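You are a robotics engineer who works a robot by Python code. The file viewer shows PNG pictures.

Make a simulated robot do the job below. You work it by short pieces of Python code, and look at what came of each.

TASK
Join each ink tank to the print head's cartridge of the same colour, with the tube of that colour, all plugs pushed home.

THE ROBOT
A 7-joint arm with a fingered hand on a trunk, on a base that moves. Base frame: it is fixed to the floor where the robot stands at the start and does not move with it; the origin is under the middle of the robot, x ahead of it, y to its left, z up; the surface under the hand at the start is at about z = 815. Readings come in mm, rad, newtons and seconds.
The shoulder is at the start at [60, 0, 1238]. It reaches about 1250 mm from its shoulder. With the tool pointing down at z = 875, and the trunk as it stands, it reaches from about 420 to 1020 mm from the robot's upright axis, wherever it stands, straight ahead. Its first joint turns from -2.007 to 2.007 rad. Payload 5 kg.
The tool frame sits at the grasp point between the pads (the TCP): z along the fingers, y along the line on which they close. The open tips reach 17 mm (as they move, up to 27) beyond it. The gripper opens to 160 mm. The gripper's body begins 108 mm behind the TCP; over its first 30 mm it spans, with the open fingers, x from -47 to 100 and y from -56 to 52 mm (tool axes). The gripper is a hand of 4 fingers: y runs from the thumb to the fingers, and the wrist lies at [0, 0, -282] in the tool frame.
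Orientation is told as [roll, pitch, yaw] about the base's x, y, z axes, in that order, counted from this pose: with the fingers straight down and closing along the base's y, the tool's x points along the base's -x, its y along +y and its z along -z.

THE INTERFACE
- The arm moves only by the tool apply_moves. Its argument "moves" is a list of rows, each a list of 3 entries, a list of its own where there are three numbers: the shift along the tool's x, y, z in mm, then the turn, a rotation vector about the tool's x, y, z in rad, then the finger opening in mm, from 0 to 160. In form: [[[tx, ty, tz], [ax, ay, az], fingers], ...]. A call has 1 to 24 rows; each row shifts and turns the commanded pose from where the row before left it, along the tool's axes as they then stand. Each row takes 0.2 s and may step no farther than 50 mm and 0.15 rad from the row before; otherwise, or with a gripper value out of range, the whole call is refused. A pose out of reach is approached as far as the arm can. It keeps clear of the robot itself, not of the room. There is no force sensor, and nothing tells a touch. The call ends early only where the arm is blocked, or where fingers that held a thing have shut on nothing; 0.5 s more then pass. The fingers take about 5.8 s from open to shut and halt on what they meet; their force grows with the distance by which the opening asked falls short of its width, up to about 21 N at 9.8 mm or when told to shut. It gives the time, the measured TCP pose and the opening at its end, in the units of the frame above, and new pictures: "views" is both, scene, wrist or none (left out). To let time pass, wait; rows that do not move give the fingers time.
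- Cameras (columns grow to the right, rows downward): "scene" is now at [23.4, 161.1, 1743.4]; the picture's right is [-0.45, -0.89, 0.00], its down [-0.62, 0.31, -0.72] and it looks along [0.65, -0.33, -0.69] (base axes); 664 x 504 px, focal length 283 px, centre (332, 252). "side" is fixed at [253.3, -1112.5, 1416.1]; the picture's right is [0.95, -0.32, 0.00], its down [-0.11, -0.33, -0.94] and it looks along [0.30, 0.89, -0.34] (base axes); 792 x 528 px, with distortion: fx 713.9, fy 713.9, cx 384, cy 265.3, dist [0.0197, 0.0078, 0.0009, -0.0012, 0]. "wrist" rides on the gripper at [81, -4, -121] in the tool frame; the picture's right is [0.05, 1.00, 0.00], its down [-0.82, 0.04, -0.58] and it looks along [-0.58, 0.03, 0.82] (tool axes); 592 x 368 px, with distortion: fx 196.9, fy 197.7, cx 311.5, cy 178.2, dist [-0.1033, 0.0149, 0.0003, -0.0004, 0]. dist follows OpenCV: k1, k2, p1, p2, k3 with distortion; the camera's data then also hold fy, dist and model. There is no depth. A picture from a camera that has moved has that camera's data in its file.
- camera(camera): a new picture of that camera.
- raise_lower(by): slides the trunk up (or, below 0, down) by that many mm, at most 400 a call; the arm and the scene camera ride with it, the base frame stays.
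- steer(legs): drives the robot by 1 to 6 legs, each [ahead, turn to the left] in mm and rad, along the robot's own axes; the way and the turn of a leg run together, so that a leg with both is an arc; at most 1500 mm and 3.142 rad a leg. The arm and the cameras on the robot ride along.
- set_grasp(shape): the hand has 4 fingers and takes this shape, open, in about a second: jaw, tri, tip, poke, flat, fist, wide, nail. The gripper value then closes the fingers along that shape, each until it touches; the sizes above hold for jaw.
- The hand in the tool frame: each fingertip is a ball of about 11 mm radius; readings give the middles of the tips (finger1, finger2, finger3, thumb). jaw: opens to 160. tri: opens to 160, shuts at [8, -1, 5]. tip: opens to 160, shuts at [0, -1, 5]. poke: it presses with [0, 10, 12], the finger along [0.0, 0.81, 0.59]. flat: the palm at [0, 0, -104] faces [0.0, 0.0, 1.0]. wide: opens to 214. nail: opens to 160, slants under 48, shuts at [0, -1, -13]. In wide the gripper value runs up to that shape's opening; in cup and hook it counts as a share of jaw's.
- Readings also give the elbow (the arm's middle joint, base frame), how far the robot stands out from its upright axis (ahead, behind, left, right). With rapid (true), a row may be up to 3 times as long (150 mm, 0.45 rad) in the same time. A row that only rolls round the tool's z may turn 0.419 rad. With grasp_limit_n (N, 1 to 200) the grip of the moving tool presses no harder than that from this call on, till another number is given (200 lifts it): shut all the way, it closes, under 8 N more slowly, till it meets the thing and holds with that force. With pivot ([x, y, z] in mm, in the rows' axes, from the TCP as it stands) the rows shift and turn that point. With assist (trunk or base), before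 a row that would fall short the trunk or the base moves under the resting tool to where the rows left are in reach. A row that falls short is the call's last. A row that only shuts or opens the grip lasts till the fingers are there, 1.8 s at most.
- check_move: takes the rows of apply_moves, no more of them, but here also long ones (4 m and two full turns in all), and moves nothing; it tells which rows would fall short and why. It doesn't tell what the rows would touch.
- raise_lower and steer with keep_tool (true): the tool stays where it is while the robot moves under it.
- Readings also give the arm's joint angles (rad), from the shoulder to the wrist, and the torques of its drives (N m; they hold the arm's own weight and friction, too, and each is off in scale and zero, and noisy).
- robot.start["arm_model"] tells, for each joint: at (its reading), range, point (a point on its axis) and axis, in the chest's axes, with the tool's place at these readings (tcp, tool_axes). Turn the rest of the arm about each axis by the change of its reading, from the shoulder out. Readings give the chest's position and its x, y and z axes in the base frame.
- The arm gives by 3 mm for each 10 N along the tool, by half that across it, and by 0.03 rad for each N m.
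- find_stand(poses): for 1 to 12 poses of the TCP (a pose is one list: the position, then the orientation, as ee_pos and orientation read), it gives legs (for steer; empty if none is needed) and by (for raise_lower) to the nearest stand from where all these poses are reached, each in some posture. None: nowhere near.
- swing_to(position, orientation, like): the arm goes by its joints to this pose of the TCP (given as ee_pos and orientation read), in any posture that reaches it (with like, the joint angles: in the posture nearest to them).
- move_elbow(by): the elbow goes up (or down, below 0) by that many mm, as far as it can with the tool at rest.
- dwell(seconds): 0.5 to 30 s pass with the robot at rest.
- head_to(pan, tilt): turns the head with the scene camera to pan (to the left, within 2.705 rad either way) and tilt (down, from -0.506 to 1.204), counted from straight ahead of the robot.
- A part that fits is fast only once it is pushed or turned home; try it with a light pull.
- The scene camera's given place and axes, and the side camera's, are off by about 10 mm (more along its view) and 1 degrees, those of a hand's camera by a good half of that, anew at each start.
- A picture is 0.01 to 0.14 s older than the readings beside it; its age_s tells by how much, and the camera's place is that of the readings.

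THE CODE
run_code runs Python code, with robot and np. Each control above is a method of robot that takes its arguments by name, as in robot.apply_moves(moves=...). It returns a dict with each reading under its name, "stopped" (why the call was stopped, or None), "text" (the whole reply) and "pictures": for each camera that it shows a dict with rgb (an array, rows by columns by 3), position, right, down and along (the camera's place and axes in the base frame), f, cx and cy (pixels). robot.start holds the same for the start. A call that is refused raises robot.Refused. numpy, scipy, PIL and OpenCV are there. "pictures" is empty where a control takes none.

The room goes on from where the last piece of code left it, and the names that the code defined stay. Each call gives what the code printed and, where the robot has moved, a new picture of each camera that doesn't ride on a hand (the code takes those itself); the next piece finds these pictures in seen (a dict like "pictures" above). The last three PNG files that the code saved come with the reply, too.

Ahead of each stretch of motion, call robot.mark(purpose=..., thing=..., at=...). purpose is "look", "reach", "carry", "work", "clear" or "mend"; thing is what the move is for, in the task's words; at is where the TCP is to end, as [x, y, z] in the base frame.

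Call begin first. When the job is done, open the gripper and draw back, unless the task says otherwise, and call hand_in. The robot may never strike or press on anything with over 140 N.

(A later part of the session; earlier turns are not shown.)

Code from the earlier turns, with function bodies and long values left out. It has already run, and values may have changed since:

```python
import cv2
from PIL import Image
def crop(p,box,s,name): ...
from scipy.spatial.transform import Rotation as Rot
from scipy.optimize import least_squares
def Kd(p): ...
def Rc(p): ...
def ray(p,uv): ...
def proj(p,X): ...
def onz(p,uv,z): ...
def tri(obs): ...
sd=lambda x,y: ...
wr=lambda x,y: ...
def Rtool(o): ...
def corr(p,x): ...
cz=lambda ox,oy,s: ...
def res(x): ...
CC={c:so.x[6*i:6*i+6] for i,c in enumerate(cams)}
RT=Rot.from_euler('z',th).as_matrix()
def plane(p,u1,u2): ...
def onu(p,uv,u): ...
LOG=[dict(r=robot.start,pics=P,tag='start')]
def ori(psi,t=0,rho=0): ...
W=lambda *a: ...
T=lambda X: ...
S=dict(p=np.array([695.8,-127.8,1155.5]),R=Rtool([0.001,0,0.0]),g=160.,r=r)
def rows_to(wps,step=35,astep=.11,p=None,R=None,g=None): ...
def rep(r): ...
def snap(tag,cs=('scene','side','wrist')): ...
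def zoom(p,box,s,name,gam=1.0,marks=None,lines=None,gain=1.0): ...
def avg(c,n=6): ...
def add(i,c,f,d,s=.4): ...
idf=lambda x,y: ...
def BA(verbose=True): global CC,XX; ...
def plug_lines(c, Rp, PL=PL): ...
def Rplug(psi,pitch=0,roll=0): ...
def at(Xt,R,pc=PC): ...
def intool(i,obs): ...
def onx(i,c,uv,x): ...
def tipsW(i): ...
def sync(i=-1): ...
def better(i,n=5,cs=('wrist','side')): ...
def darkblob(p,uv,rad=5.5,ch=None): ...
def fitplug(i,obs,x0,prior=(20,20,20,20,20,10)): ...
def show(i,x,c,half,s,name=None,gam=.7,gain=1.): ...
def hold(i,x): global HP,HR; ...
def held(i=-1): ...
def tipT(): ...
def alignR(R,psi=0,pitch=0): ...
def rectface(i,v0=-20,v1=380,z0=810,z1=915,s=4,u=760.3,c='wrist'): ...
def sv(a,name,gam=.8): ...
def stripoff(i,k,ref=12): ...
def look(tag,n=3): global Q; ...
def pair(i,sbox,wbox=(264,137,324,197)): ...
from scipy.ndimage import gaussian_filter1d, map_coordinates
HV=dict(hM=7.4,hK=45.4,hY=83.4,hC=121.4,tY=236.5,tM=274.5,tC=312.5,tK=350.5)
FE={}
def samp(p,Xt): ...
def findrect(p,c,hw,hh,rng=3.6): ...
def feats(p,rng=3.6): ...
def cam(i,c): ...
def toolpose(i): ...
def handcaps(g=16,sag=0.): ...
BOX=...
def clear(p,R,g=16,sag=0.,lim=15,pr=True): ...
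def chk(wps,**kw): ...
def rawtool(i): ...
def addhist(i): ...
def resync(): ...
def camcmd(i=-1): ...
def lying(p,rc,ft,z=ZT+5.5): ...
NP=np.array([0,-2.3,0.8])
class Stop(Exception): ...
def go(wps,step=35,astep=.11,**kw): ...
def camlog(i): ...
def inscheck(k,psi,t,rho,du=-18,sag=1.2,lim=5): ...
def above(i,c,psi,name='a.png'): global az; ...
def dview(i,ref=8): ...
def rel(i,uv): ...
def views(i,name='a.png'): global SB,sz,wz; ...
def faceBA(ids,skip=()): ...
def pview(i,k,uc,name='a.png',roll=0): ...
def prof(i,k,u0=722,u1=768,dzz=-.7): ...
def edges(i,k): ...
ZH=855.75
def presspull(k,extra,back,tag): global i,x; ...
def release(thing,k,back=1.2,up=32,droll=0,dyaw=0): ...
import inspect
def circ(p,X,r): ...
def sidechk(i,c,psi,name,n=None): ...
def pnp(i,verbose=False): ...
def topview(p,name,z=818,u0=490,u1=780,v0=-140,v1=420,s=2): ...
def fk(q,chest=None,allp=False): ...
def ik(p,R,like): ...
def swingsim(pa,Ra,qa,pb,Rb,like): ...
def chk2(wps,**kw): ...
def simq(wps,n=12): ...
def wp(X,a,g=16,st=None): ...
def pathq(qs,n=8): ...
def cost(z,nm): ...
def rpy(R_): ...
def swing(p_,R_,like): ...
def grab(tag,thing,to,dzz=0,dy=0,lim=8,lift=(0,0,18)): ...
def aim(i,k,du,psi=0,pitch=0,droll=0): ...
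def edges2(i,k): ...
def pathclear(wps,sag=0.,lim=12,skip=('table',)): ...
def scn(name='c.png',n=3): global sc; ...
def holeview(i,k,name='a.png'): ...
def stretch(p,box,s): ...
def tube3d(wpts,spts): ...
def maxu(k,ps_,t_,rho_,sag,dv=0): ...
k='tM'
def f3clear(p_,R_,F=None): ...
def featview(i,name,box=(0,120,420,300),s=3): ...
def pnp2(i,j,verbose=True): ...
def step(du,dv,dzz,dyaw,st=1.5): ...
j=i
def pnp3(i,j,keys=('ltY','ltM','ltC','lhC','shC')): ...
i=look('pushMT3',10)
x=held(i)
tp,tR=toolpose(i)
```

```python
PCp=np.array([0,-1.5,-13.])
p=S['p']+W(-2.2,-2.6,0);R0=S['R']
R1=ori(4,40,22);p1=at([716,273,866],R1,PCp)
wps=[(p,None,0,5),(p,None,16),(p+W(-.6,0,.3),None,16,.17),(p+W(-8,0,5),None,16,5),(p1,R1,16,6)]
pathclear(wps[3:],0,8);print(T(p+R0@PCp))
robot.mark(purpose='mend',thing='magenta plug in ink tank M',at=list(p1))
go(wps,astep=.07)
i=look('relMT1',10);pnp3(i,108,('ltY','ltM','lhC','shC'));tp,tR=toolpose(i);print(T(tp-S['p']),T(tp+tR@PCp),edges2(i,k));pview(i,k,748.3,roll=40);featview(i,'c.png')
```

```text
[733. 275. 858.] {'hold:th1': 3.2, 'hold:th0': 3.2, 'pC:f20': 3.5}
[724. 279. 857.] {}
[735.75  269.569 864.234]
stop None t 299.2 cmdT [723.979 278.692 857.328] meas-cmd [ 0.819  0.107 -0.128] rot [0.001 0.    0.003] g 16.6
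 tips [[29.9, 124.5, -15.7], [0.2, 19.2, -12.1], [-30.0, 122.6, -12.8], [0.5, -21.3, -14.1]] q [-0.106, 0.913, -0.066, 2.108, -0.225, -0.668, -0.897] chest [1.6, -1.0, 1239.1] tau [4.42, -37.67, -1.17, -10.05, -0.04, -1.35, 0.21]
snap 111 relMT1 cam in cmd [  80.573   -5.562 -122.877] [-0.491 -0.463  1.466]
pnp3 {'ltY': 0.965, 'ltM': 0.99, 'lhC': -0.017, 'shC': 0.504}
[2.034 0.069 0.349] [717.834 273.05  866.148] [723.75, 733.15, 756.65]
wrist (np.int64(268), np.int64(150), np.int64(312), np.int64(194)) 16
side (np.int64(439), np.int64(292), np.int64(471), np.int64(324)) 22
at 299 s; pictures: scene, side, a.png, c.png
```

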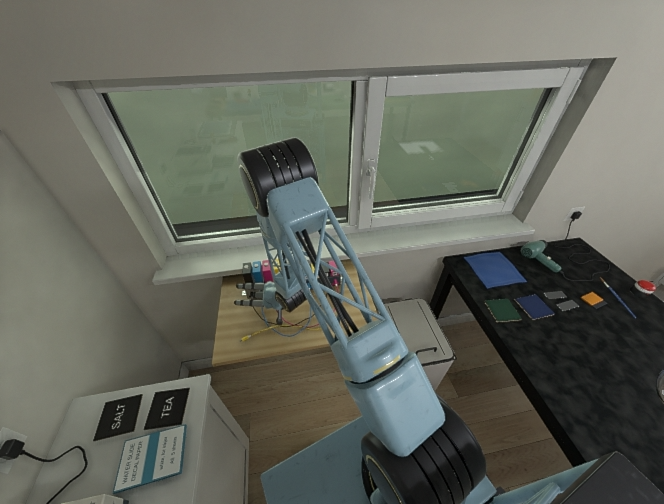

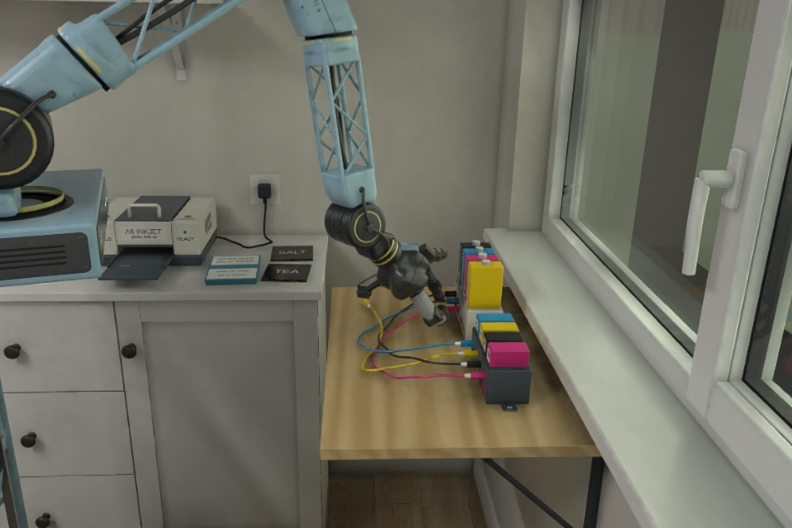

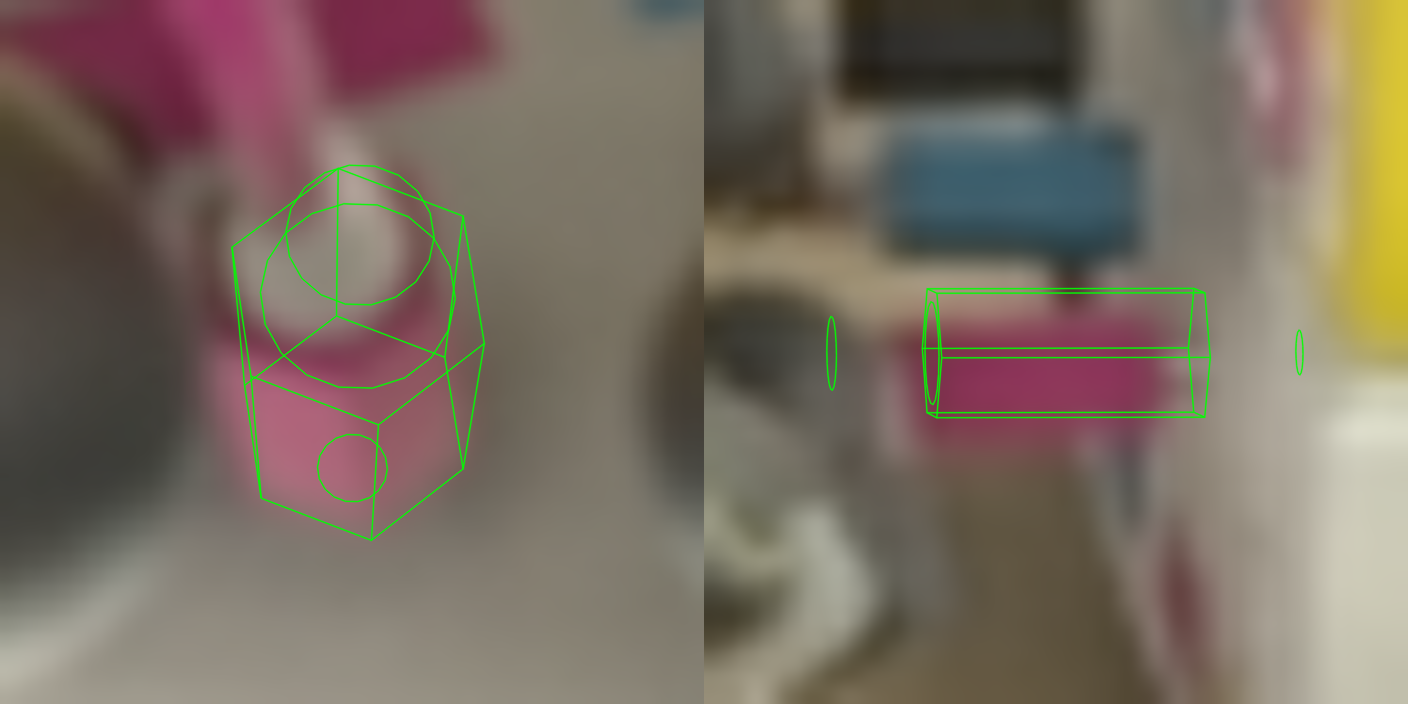

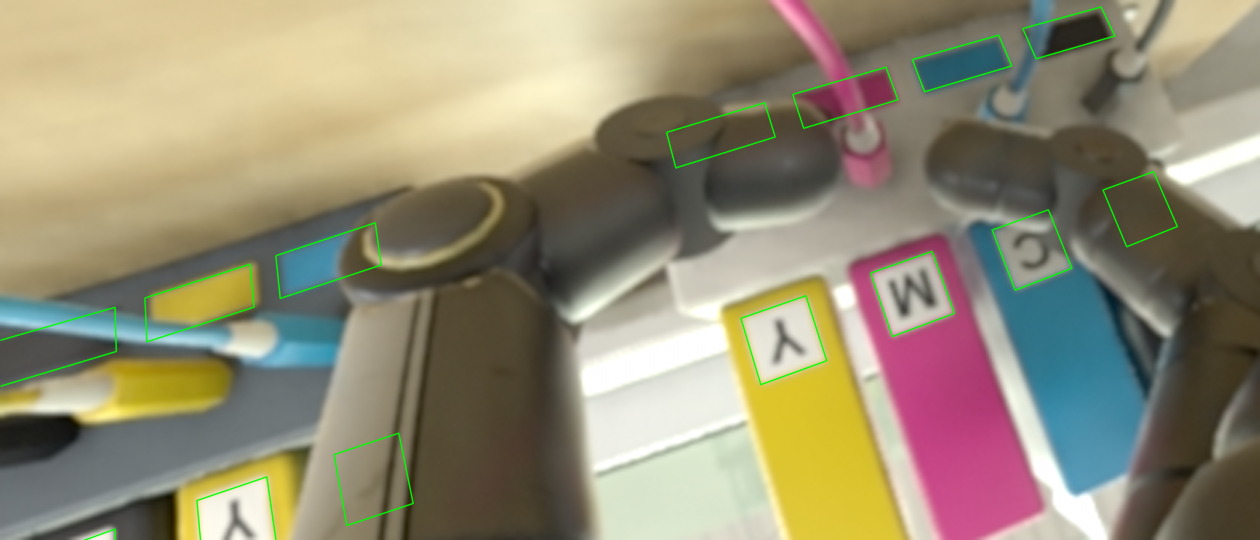

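```python
pnp2(i,i);views(i,'b.png');tp,tR=toolpose(i);print(T(tp-S['p']))
f_=cz(268,150,16);g_=lambda x,y:cz(439,292,22)(x-704,y)
x=fitplug(i,[('wrist','rc',f_(322,258),(.4,.4)),('wrist',(-12,0,6.4),f_(335,378),(.8,.5)),('wrist',(12,0,6.4),f_(355,535),(.8,.8)),('wrist','col',f_(305,185),(.8,1)),('side','fc',np.array(g_(1165,376))-[0,.3],.4),('side','rc',np.array(g_(895,388))-[0,.3],.5)],[745,273,855,3,2,10],prior=(20,20,20,20,20,4))
Rp=Rplug(*x[3:]);print('collar end',T(W(x[:3])+Rp@[-21,0,0]))
xs=x.copy();xs[5]+=30
Image.fromarray(np.hstack([show(i,xs,'wrist',22,16,gain=1.4),show(i,xs,'side',16,22,gain=1.3)])).save('a.png')
for kk,(j_,ft) in {'open':(i,None),'shut':(108,None)}.items():
    pw=cam(j_,'wrist');tp_,tR_=toolpose(j_);ft=np.array(LOG[j_]['r']['fingertips'])
    zoom(pw,(250,140,345,205),12,kk+'.png',.7,gain=1.5,marks=[proj(pw,tp_+tR_@PCp)],lines=[circ(pw,tp_+tR_@ft[1],10.5),circ(pw,tp_+tR_@ft[3],12.3)])
```

```text
pnp2 111 8 rms 0.2
{'shY': [-0.52, 0.08], 'lhY': [0.13, 0.01], 'ltY': [0.05, -0.02], 'stM': [-0.36, 0.15], 'ltM': [-0.05, 0.02], 'stC': [0.03, 0.01], 'shC': [0.31, -0.2], 'stK': [0.16, -0.07]}
NP [725.289 276.588 856.915] cmd [724.624 276.829 855.899]
[ 0.646 -0.242  1.009]
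plug [745.161 273.156 854.811   1.228   2.371   9.891] tip [766.138 273.606 855.68 ] res [-0.6 -0.5  0.2  0.6 -0.2 -0.6  0.5 -0.2  0.1 -0.8  0.3 -0.6]
collar end [724.183 272.707 853.943]
wrist (np.int64(266), np.int64(149), np.int64(310), np.int64(193)) 16
side (np.int64(437), np.int64(292), np.int64(469), np.int64(324)) 22
at 299 s; pictures: a.png, open.png, shut.png
```

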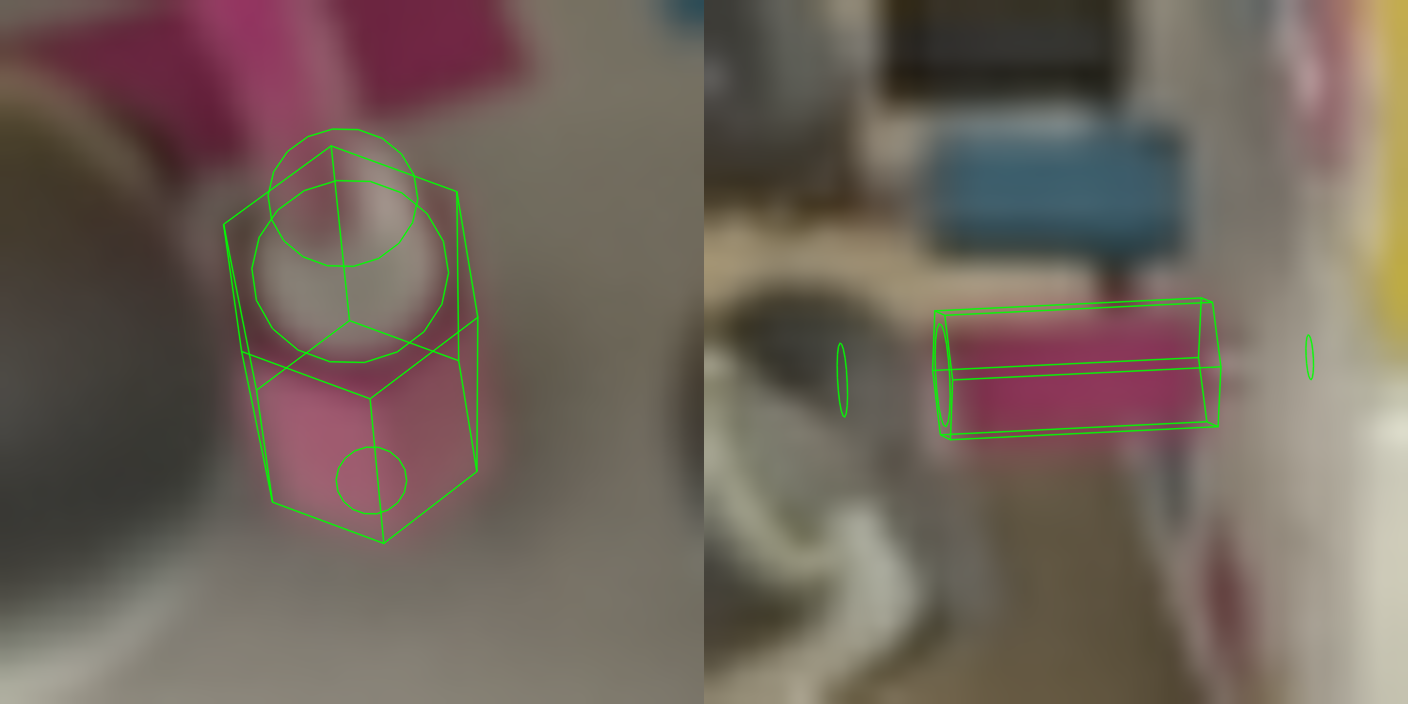

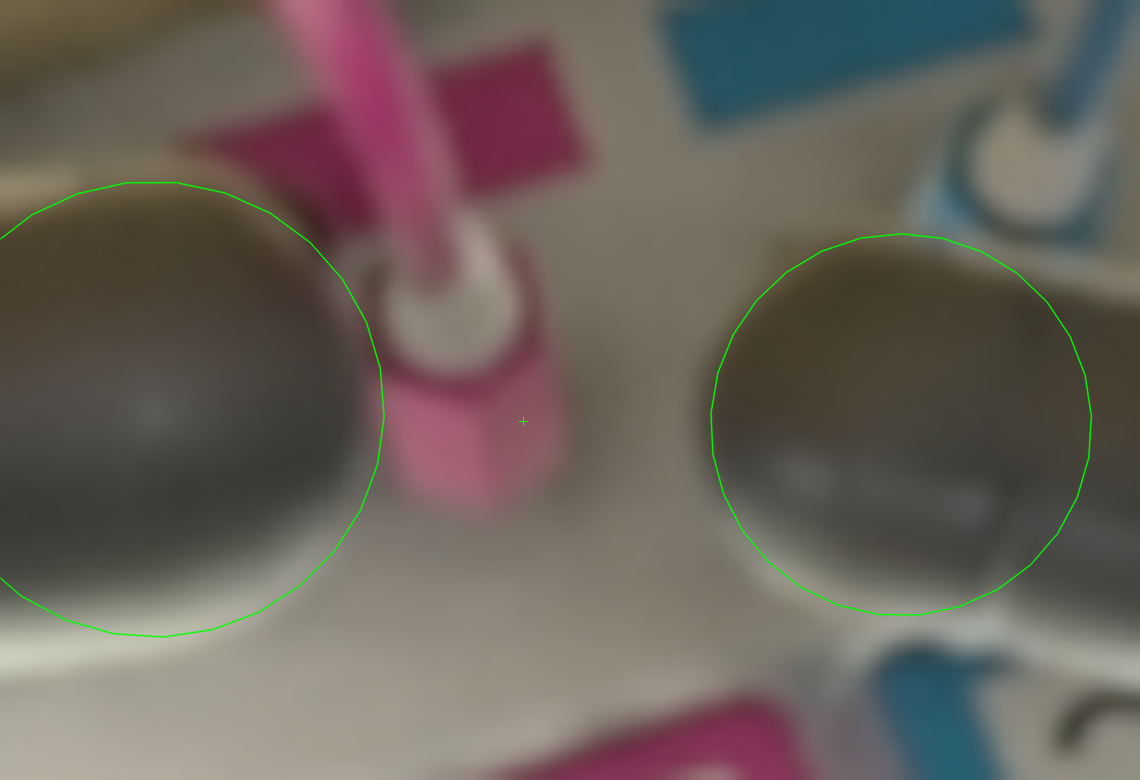

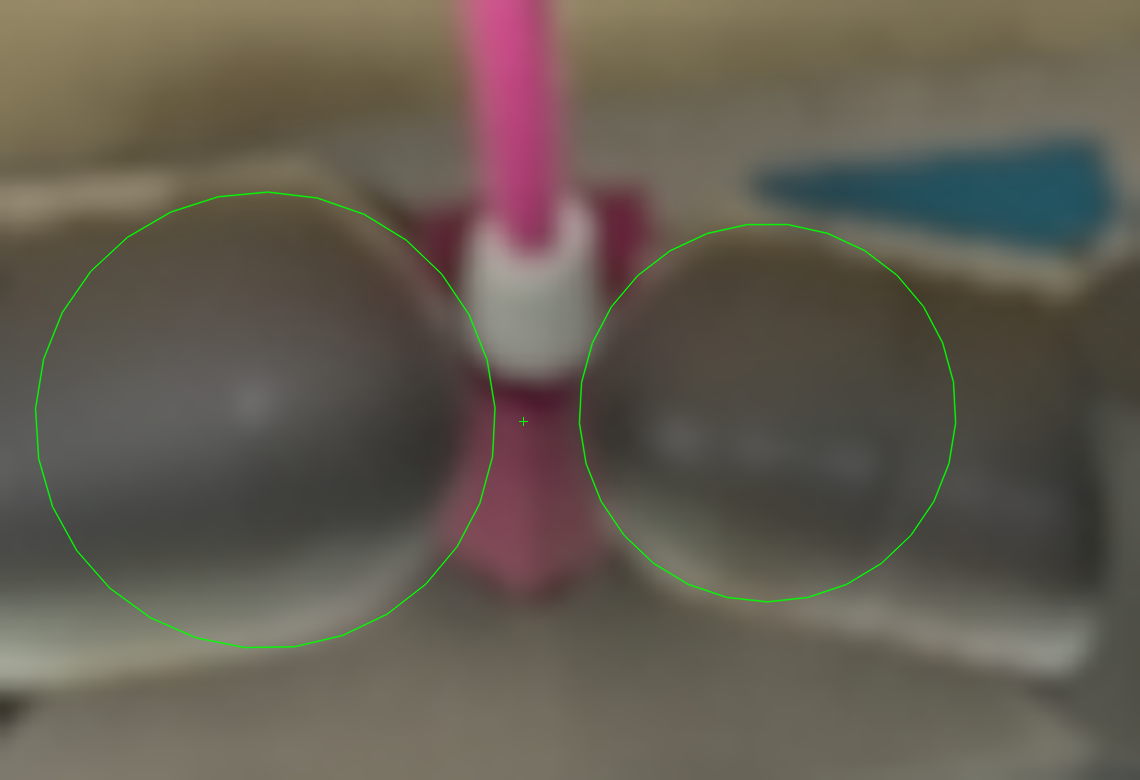

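```python
PCp=np.array([0,-1.2,-13.]);Rq=ori(2.5,44,25)
wps=[(at([715,270.3,859],ori(3,42,24),PCp),ori(3,42,24),16,4),(at([714.4,272.4,852.5],Rq,PCp),Rq,12,3.5)]
print(pathclear(wps+[(at([734,274.5,855],Rq,PCp),Rq,6)],0,8))
go(wps+[(wps[-1][0],None,4)],grasp_limit_n=200)
i=look('padMT0',8);pnp2(i,111);tp,tR=toolpose(i);print(T(tp-S['p']),T(tp+tR@PCp),f3clear(tp,tR))
def padview(i,k,uc,name='a.png'):
    pw=cam(i,'wrist');tp,tR=toolpose(i);xi=[uc,HV[k],ZH,0,0,40]
    a=zoom(pw,(266,150,322,194),16,None,.7,gain=1.5,marks=[proj(pw,tp+tR@PCp+W(du,0,0)) for du in (0,)],lines=[proj(pw,l) for l in plug_lines(W(xi[:3]),Rplug(*xi[3:]))])
    Image.fromarray(np.hstack([a,show(i,xi,'side',16,22,gain=1.3)])).save(name)
padview(i,k,745.1)
```

```text
[723. 276. 851.] {}
[723. 278. 845.] {'atC:f20': 2.4, 'atC:f21': 4.8, 'pC:f20': 7.1}
[743. 280. 847.] {'pC:f20': -0.9, 'pC:f21': 2.7, 'atC:f20': 2.9, 'atC:f21': 4.0, 'tanks:f30': 7.8}
-0.9
stop None t 301.7 cmdT [723.202 277.829 844.532] meas-cmd [ 0.763 -0.832  0.968] rot [-0.001  0.    -0.004] g 4.7
 tips [[29.9, 124.6, -13.9], [0.0, 12.3, -12.1], [-30.3, 124.5, -14.0], [-0.3, -14.7, -14.3]] q [-0.12, 0.969, -0.068, 2.122, -0.143, -0.815, -0.895] chest [1.5, -1.0, 1239.1] tau [3.56, -38.79, -0.78, -8.66, -0.25, -1.73, 0.28]
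snap 112 padMT0 cam in cmd [  79.219   -3.716 -120.122] [-0.49  -0.469  1.468]
pnp2 112 7 rms 0.15
{'shY': [-0.21, -0.03], 'ltY': [-0.06, -0.15], 'ltM': [-0.18, -0.11], 'stC': [-0.03, 0.01], 'ltC': [0.28, 0.11], 'stK': [0.0, 0.04], 'shC': [0.3, 0.12]}
[ 1.231 -0.315  1.41 ] [715.566 272.108 853.853] (array([731.6, 377.8, 926.6]), [23.3, 45.3])
side (np.int64(437), np.int64(292), np.int64(469), np.int64(324)) 22
at 302 s; pictures: scene, side, a.png
```

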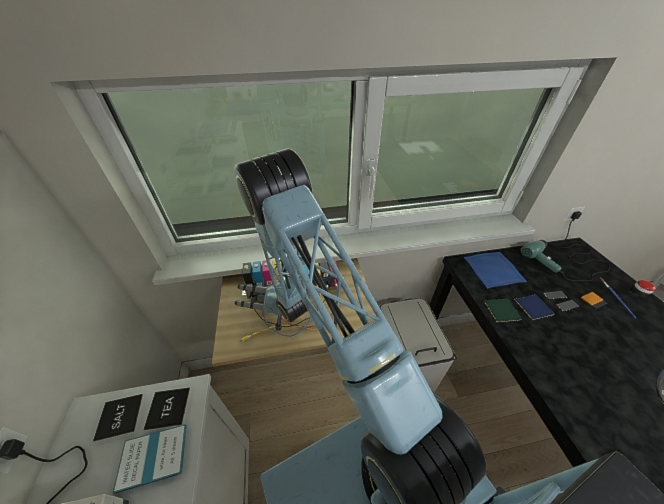

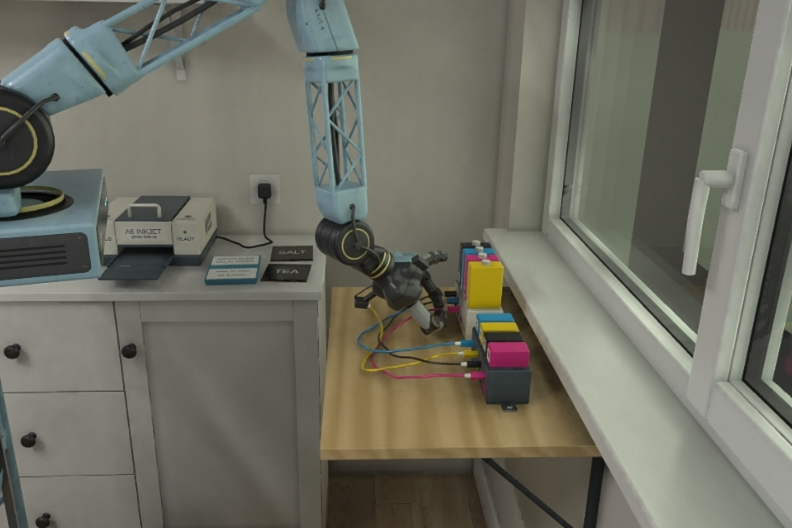

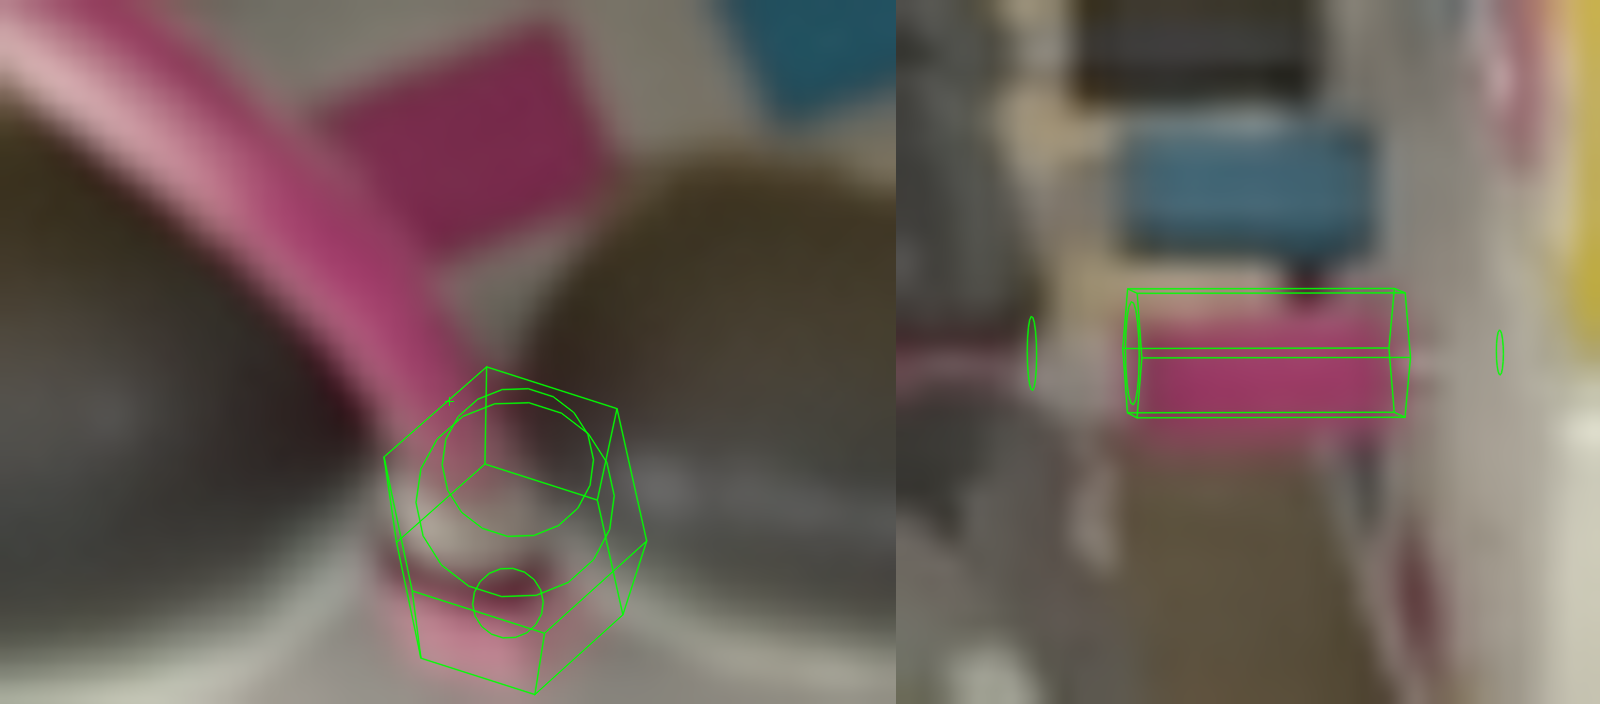

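```python
p=S['p'].copy()
robot.mark(purpose='work',thing='magenta plug into ink tank M',at=list(p+W(16,2.4,2)))
go([(p+W(5,.4,.2),None,4,2.5),(p+W(11.5,1.4,1.1),None,4,1.7)])
i=look('padMT1',8);pnp2(i,112);tp,tR=toolpose(i);print(T(tp-S['p']),T(tp+tR@PCp),f3clear(tp,tR),edges2(i,k));padview(i,k,748.3)
```

```text
stop None t 303.7 cmdT [734.702 279.229 845.632] meas-cmd [-1.253  0.611  0.568] rot [-0.001  0.    -0.004] g 5.6
 tips [[29.6, 124.6, -14.3], [-0.2, 13.1, -11.7], [-29.6, 125.3, -14.8], [-0.3, -14.7, -14.3]] q [-0.117, 0.969, -0.068, 2.1, -0.15, -0.794, -0.89] chest [1.2, -0.9, 1239.1] tau [4.31, -39.83, -1.34, -12.0, 0.4, -2.36, 0.21]
snap 113 padMT1 cam in cmd [  81.874   -2.434 -122.315] [-0.489 -0.468  1.469]
pnp2 113 6 rms 0.15
{'shY': [-0.17, 0.09], 'shC': [0.33, -0.1], 'ltY': [-0.06, 0.03], 'ltM': [-0.2, 0.06], 'stC': [0.02, 0.06], 'ltC': [0.17, -0.16]}
[-0.583  0.253  1.32 ] [725.218 274.101 854.843] (array([740.2, 380.4, 928. ]), [16.7, 42.9]) [731.0, 732.3, 756.7]
side (np.int64(439), np.int64(292), np.int64(471), np.int64(324)) 22
at 304 s; pictures: scene, side, a.png
```

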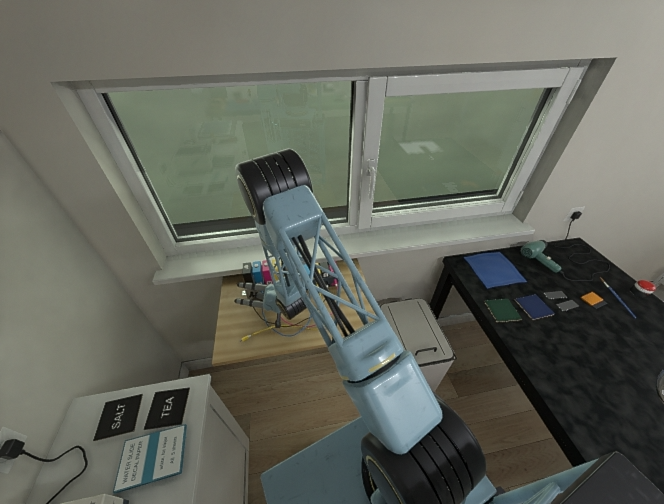

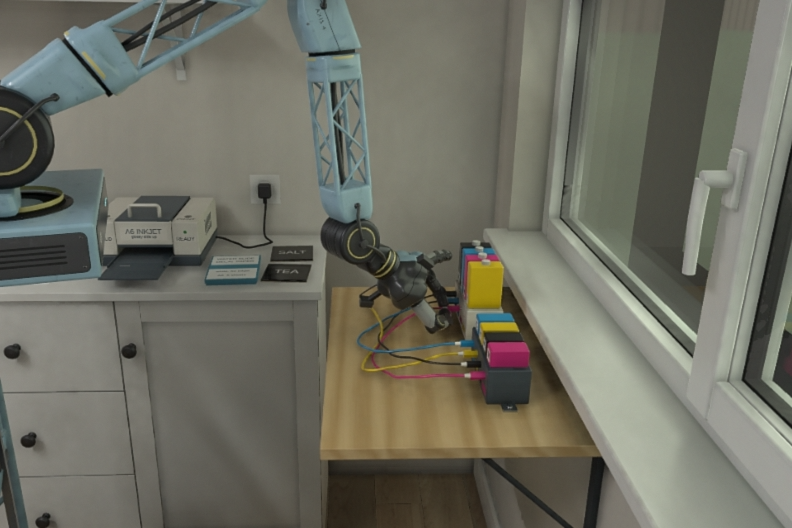

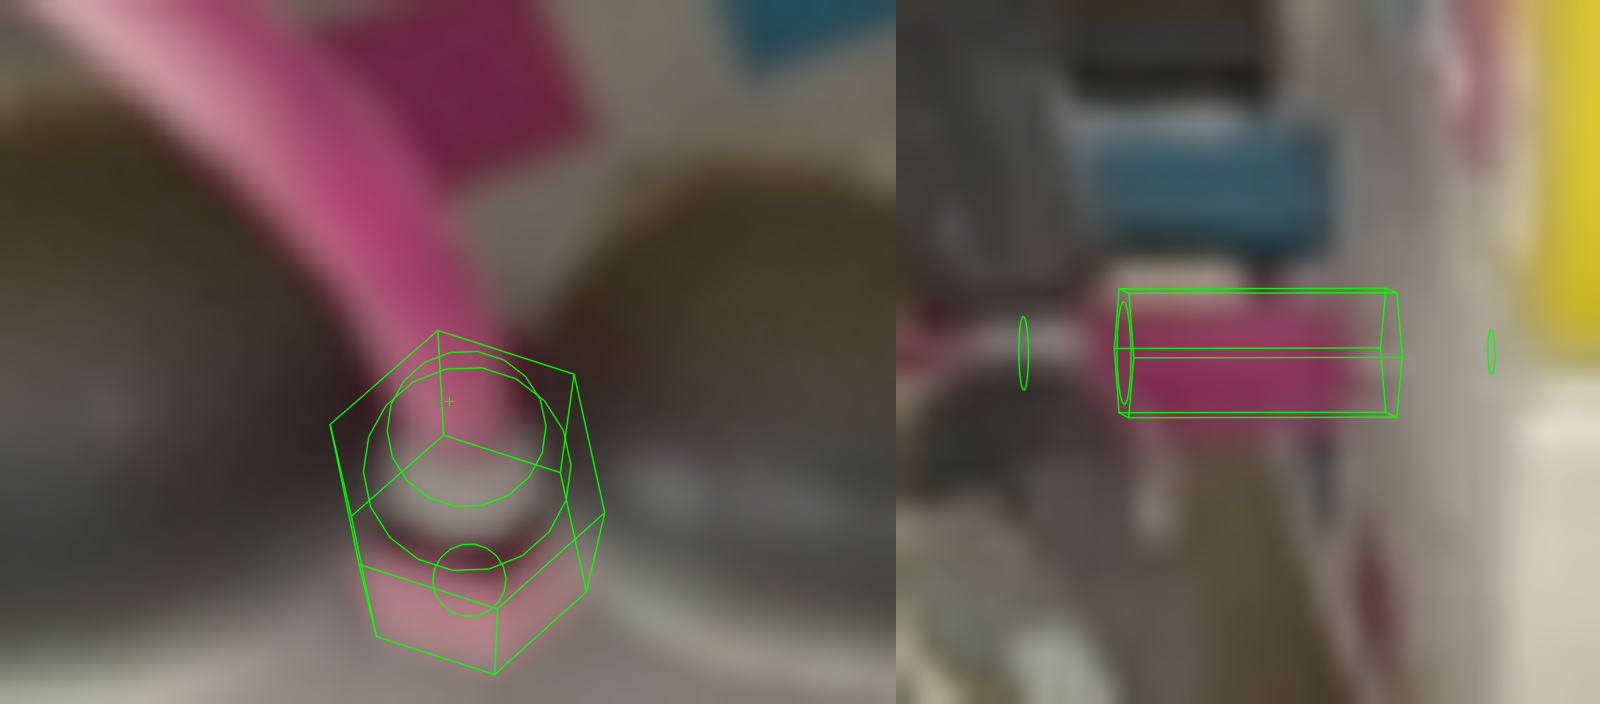

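```python
import inspect
print(S.keys(), T(S['p']), S.get('g'))
```

```text
dict_keys(['p', 'R', 'g', 'r']) [734.702 279.229 845.632] 4
at 304 s; pictures: none, as the robot has not moved
```

```python
print(BOX)
i=look('pp1',8);pnp2(i,113,False);print(i,edges2(i,k));padview(i,k,745);tp,tR=toolpose(i);print(T(tp+tR@PCp),f3clear(tp,tR), T(S['p']+S['R']@PCp))
```

```text
{'table': ([500, -132, 790], [925, 485, 815.5]), 'sill': ([886, -1200, 842.5], [1030, 745, 871]), 'head': ([760.3, -15.6, 815.5], [829.5, 144.4, 879]), 'cart': ([763.3, -8.2, 879], [826.5, 137, 907]), 'hold': ([760.3, 213.5, 815.5], [829.5, 373.5, 879]), 'tanks': ([763.3, 221, 879], [826.5, 366, 969]), 'win': ([1020, -1200, 871], [1100, 745, 2200]), 'handle': ([955, -195, 1090], [1030, -160, 1260]), 'pK': ([727, 344, 849.5], [760, 357, 860.5]), 'pC': ([727, 306, 849.5], [760, 319, 861]), 'hCp': ([727, 114, 849.5], [760, 127, 862]), 'hYp': ([727, 76, 849.5], [760, 89, 862.5]), 'hKp': ([727, 38, 849.5], [760, 51, 862.5]), 'ahY': ([690, 79.60000000000001, 845], [727, 85.60000000000001, 858]), 'ahK': ([690, 41.6, 845], [727, 59.6, 858]), 'ahC': ([690, 117.60000000000001, 845], [727, 123.60000000000001, 858]), 'atC': ([690, 309.5, 845], [727, 315.5, 858]), 'hMp': ([727, 0, 849.5], [760, 13, 862.5]), 'ahM': ([690, 3, 845], [727, 10, 858])}
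snap 114 pp1 cam in cmd [  81.874   -2.434 -122.315] [-0.489 -0.468  1.469]
pnp2 114 7 rms 0.13
114 [731.0, 732.35, 756.65]
side (np.int64(437), np.int64(292), np.int64(469), np.int64(324)) 22
[725.179 274.128 854.769] (array([740.1, 380.5, 927.9]), [16.9, 42.9]) [725.9 273.8 853.6]
at 304 s; pictures: a.png
```

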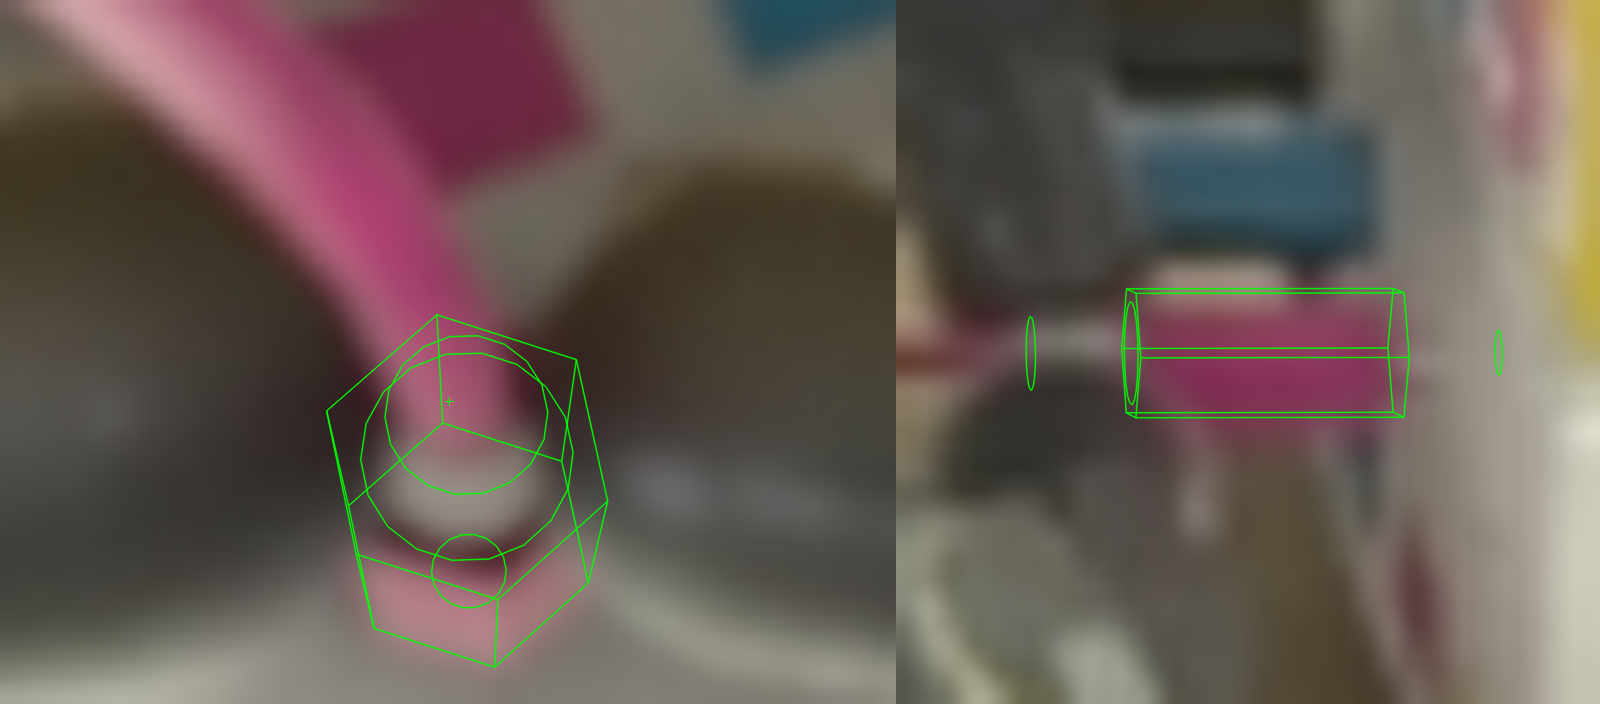

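```python
p1=S['p']+W(7,0.4,1.0)
robot.mark(purpose='work',thing='magenta plug into ink tank M',at=list(p1))
r=go([(p1,None,4,1.75)])
i=look('pp2',8);pnp2(i,114,False);print(i,edges2(i,k));padview(i,k,748.3);tp,tR=toolpose(i);print(T(tp+tR@PCp),f3clear(tp,tR), T(S['p']+S['R']@PCp))
```

```text
stop None t 305.1 cmdT [741.702 279.629 846.632] meas-cmd [-3.448  0.871  0.668] rot [-0.001  0.    -0.004] g 4.4
 tips [[29.6, 124.6, -14.3], [-0.2, 13.1, -11.7], [-29.6, 125.3, -14.8], [-0.3, -14.7, -14.3]] q [-0.115, 0.969, -0.068, 2.091, -0.155, -0.782, -0.888] chest [1.1, -0.9, 1239.1] tau [5.42, -40.46, -2.59, -13.84, 0.59, -2.61, 0.23]
snap 115 pp2 cam in cmd [  83.067   -4.602 -122.879] [-0.489 -0.471  1.467]
pnp2 115 8 rms 0.15
115 [723.05, 732.75, 760.0]
side (np.int64(439), np.int64(292), np.int64(471), np.int64(324)) 22
[729.505 274.703 856.302] (array([744.7, 381.1, 929.3]), [13.5, 42.7]) [732.9 274.2 854.6]
at 305 s; pictures: scene, side, a.png
```

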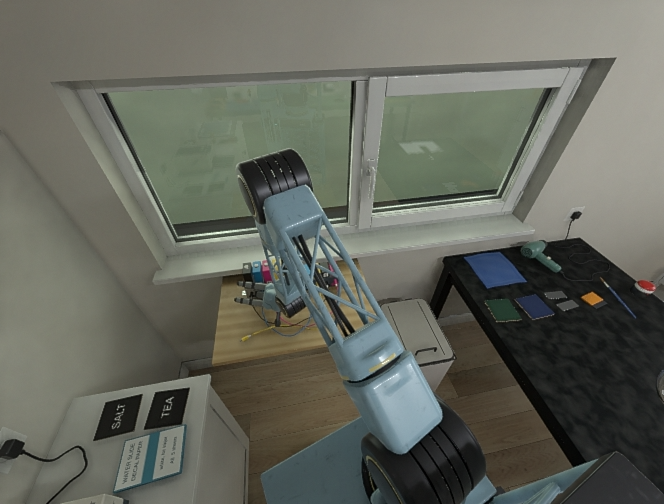

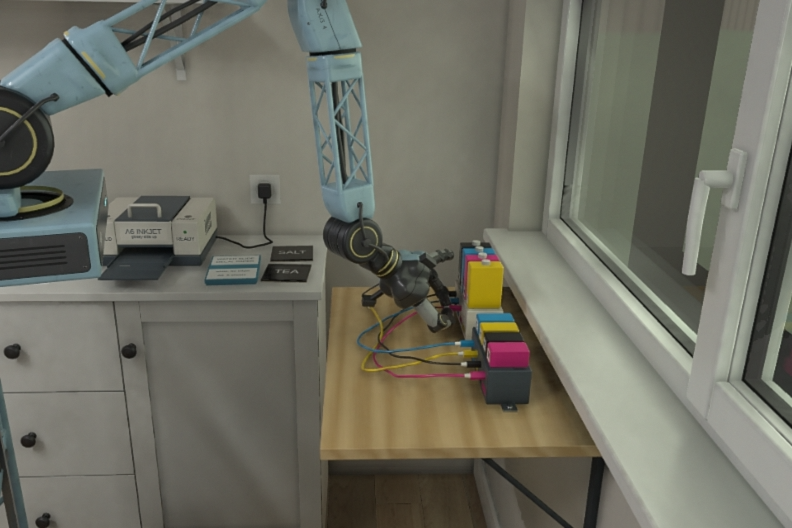

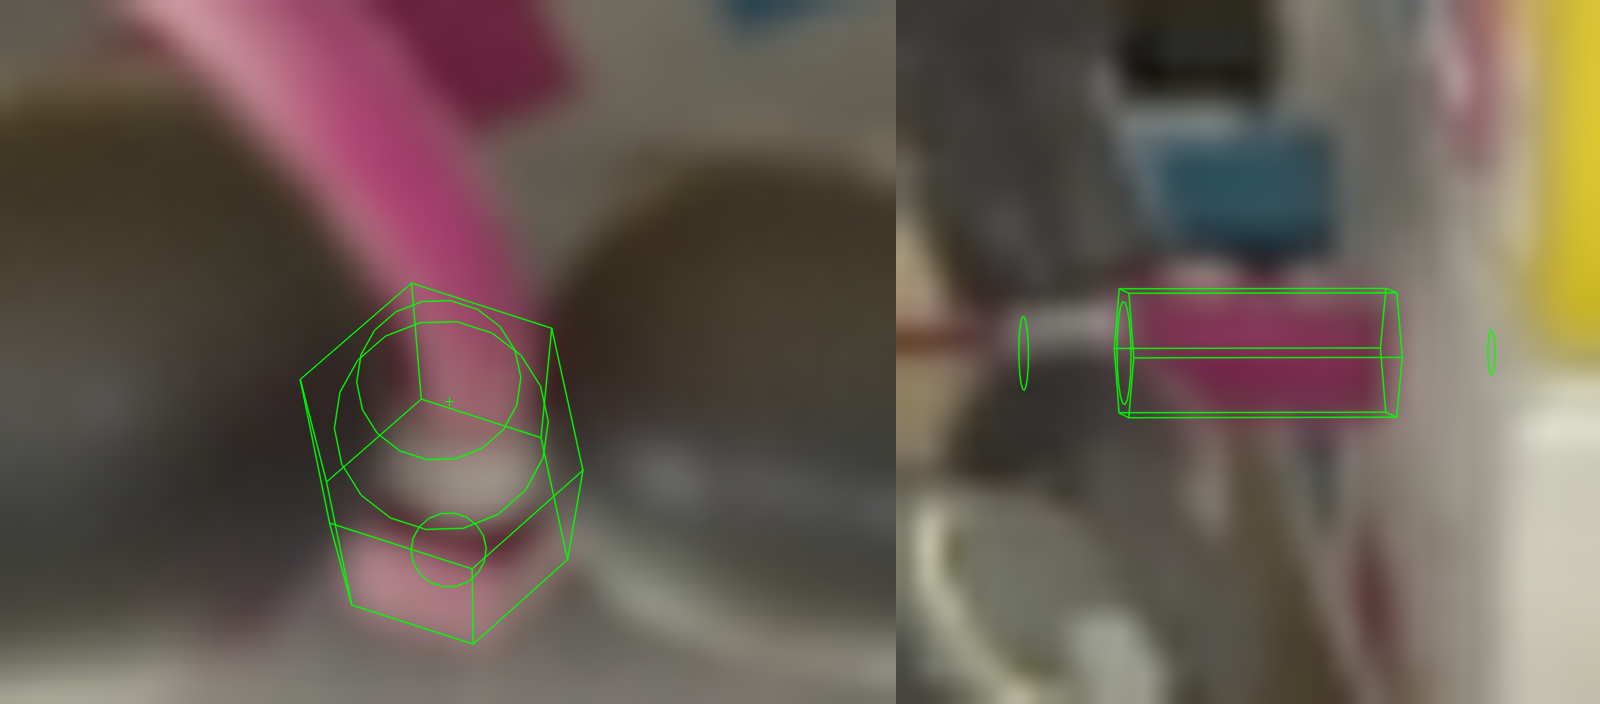

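```python
p1=S['p']+W(2.5,-0.2,-0.9)
robot.mark(purpose='work',thing='magenta plug into ink tank M',at=list(p1))
r=go([(p1,None,4,1.3)])
i=look('pp3',8);pnp2(i,115,False);print(i,edges2(i,k));padview(i,k,748.3);tp,tR=toolpose(i);print(T(tp+tR@PCp),f3clear(tp,tR), T(S['p']+S['R']@PCp))
```

```text
stop None t 306.0 cmdT [744.202 279.429 845.732] meas-cmd [-5.538  1.814  0.968] rot [ 0.001  0.001 -0.   ] g 5.3
 tips [[29.6, 124.6, -14.3], [-0.2, 13.1, -11.7], [-29.6, 125.3, -14.8], [-0.3, -14.7, -14.3]] q [-0.113, 0.972, -0.068, 2.086, -0.157, -0.782, -0.888] chest [-1.0, 0.5, 1238.1] tau [5.89, -42.63, -4.22, -16.57, 0.79, -3.33, 0.13]
snap 116 pp3 cam in cmd [  84.903   -2.296 -124.997] [-0.488 -0.469  1.468]
pnp2 116 6 rms 0.09
116 [723.05, 732.75, 760.25]
side (np.int64(439), np.int64(292), np.int64(471), np.int64(324)) 22
[730.698 274.668 855.12 ] (array([745.6, 381.1, 928.1]), [12.7, 41.3]) [735.4 274.  853.7]
at 306 s; pictures: scene, side, a.png
```

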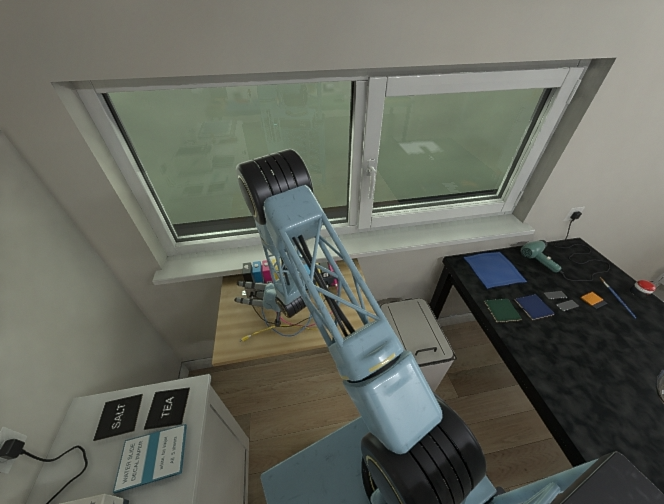

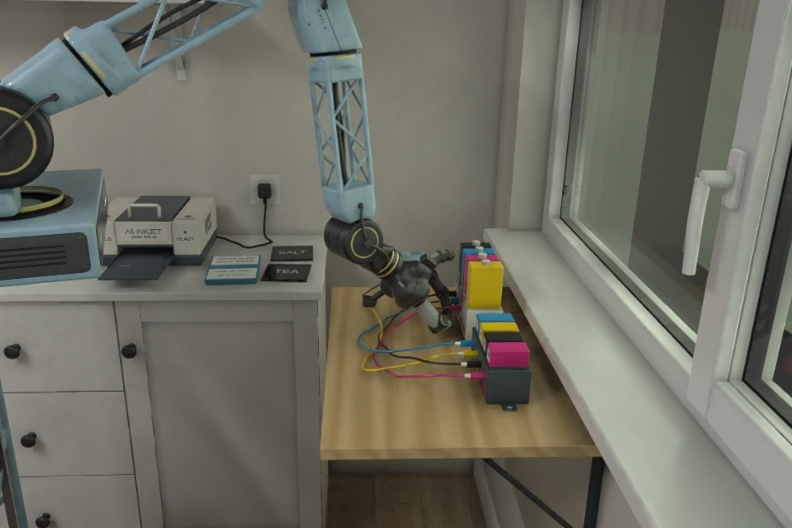

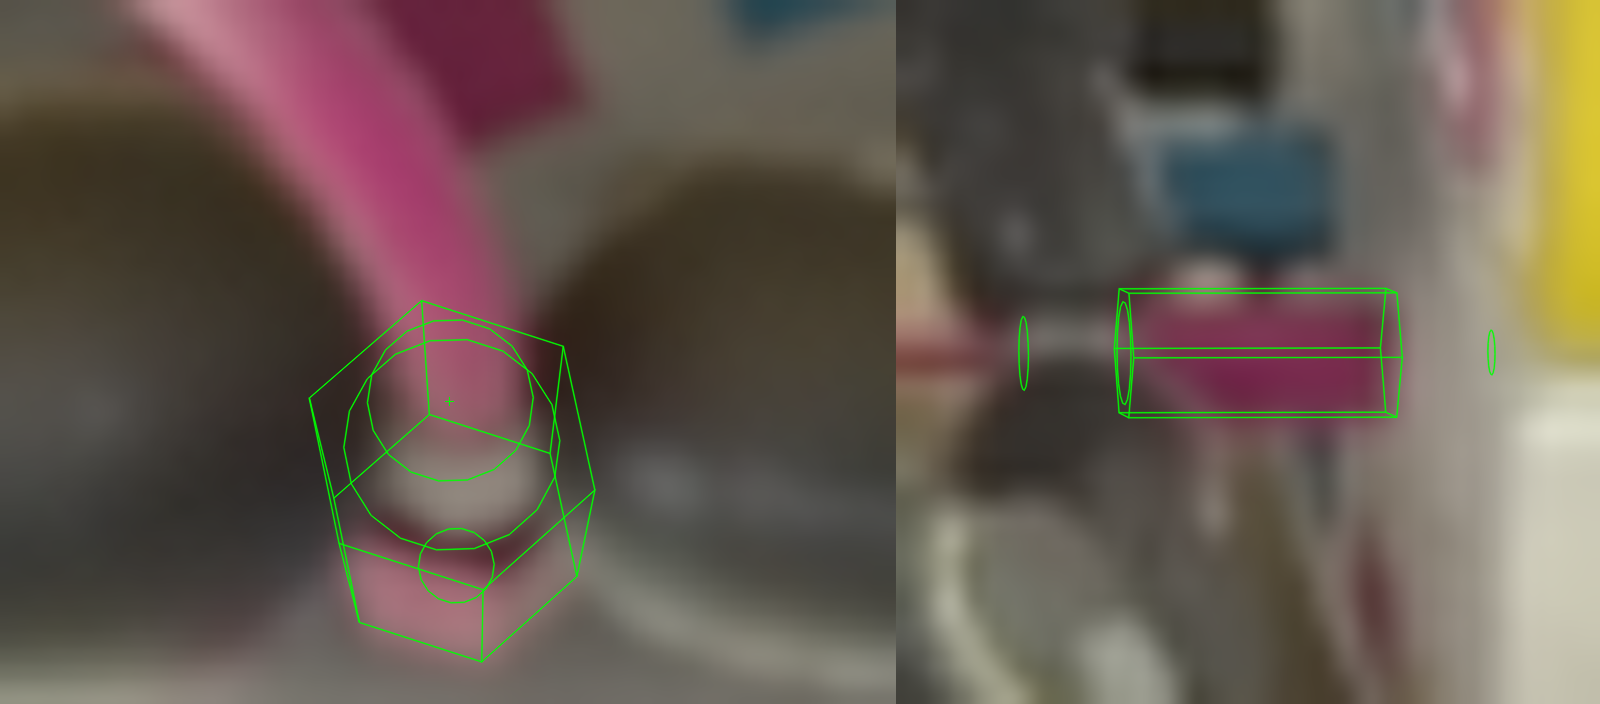

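```python
p1=S['p']+W(-8.0,0.1,0.2)
robot.mark(purpose='work',thing='magenta plug in ink tank M (light pull)',at=list(p1))
r=go([(p1,None,4,2.7)])
i=look('pp4',8);pnp2(i,116,False);print(i,edges2(i,k));padview(i,k,748.3);tp,tR=toolpose(i);print(T(tp+tR@PCp),f3clear(tp,tR), T(S['p']+S['R']@PCp))
scn('c.png')
```

```text
stop None t 307.1 cmdT [736.202 279.529 845.932] meas-cmd [0.447 0.403 0.568] rot [ 0.001 -0.    -0.004] g 2.5
 tips [[29.6, 124.6, -14.3], [0.3, 13.0, -11.3], [-29.6, 125.3, -14.8], [-0.3, -15.3, -12.9]] q [-0.117, 0.969, -0.07, 2.094, -0.154, -0.789, -0.888] chest [0.4, -0.4, 1238.7] tau [3.9, -39.15, -0.79, -9.95, -0.35, -1.76, 0.42]
snap 117 pp4 cam in cmd [  80.268   -2.999 -121.13 ] [-0.489 -0.471  1.468]
pnp2 117 7 rms 0.31
117 [723.7, 732.95, 760.35]
side (np.int64(439), np.int64(292), np.int64(471), np.int64(324)) 22
[727.119 274.695 856.042] (array([744.1, 381.1, 928.6]), [13.9, 42.3]) [727.4 274.1 853.9]
at 307 s; pictures: scene, side, a.png, c.png
```

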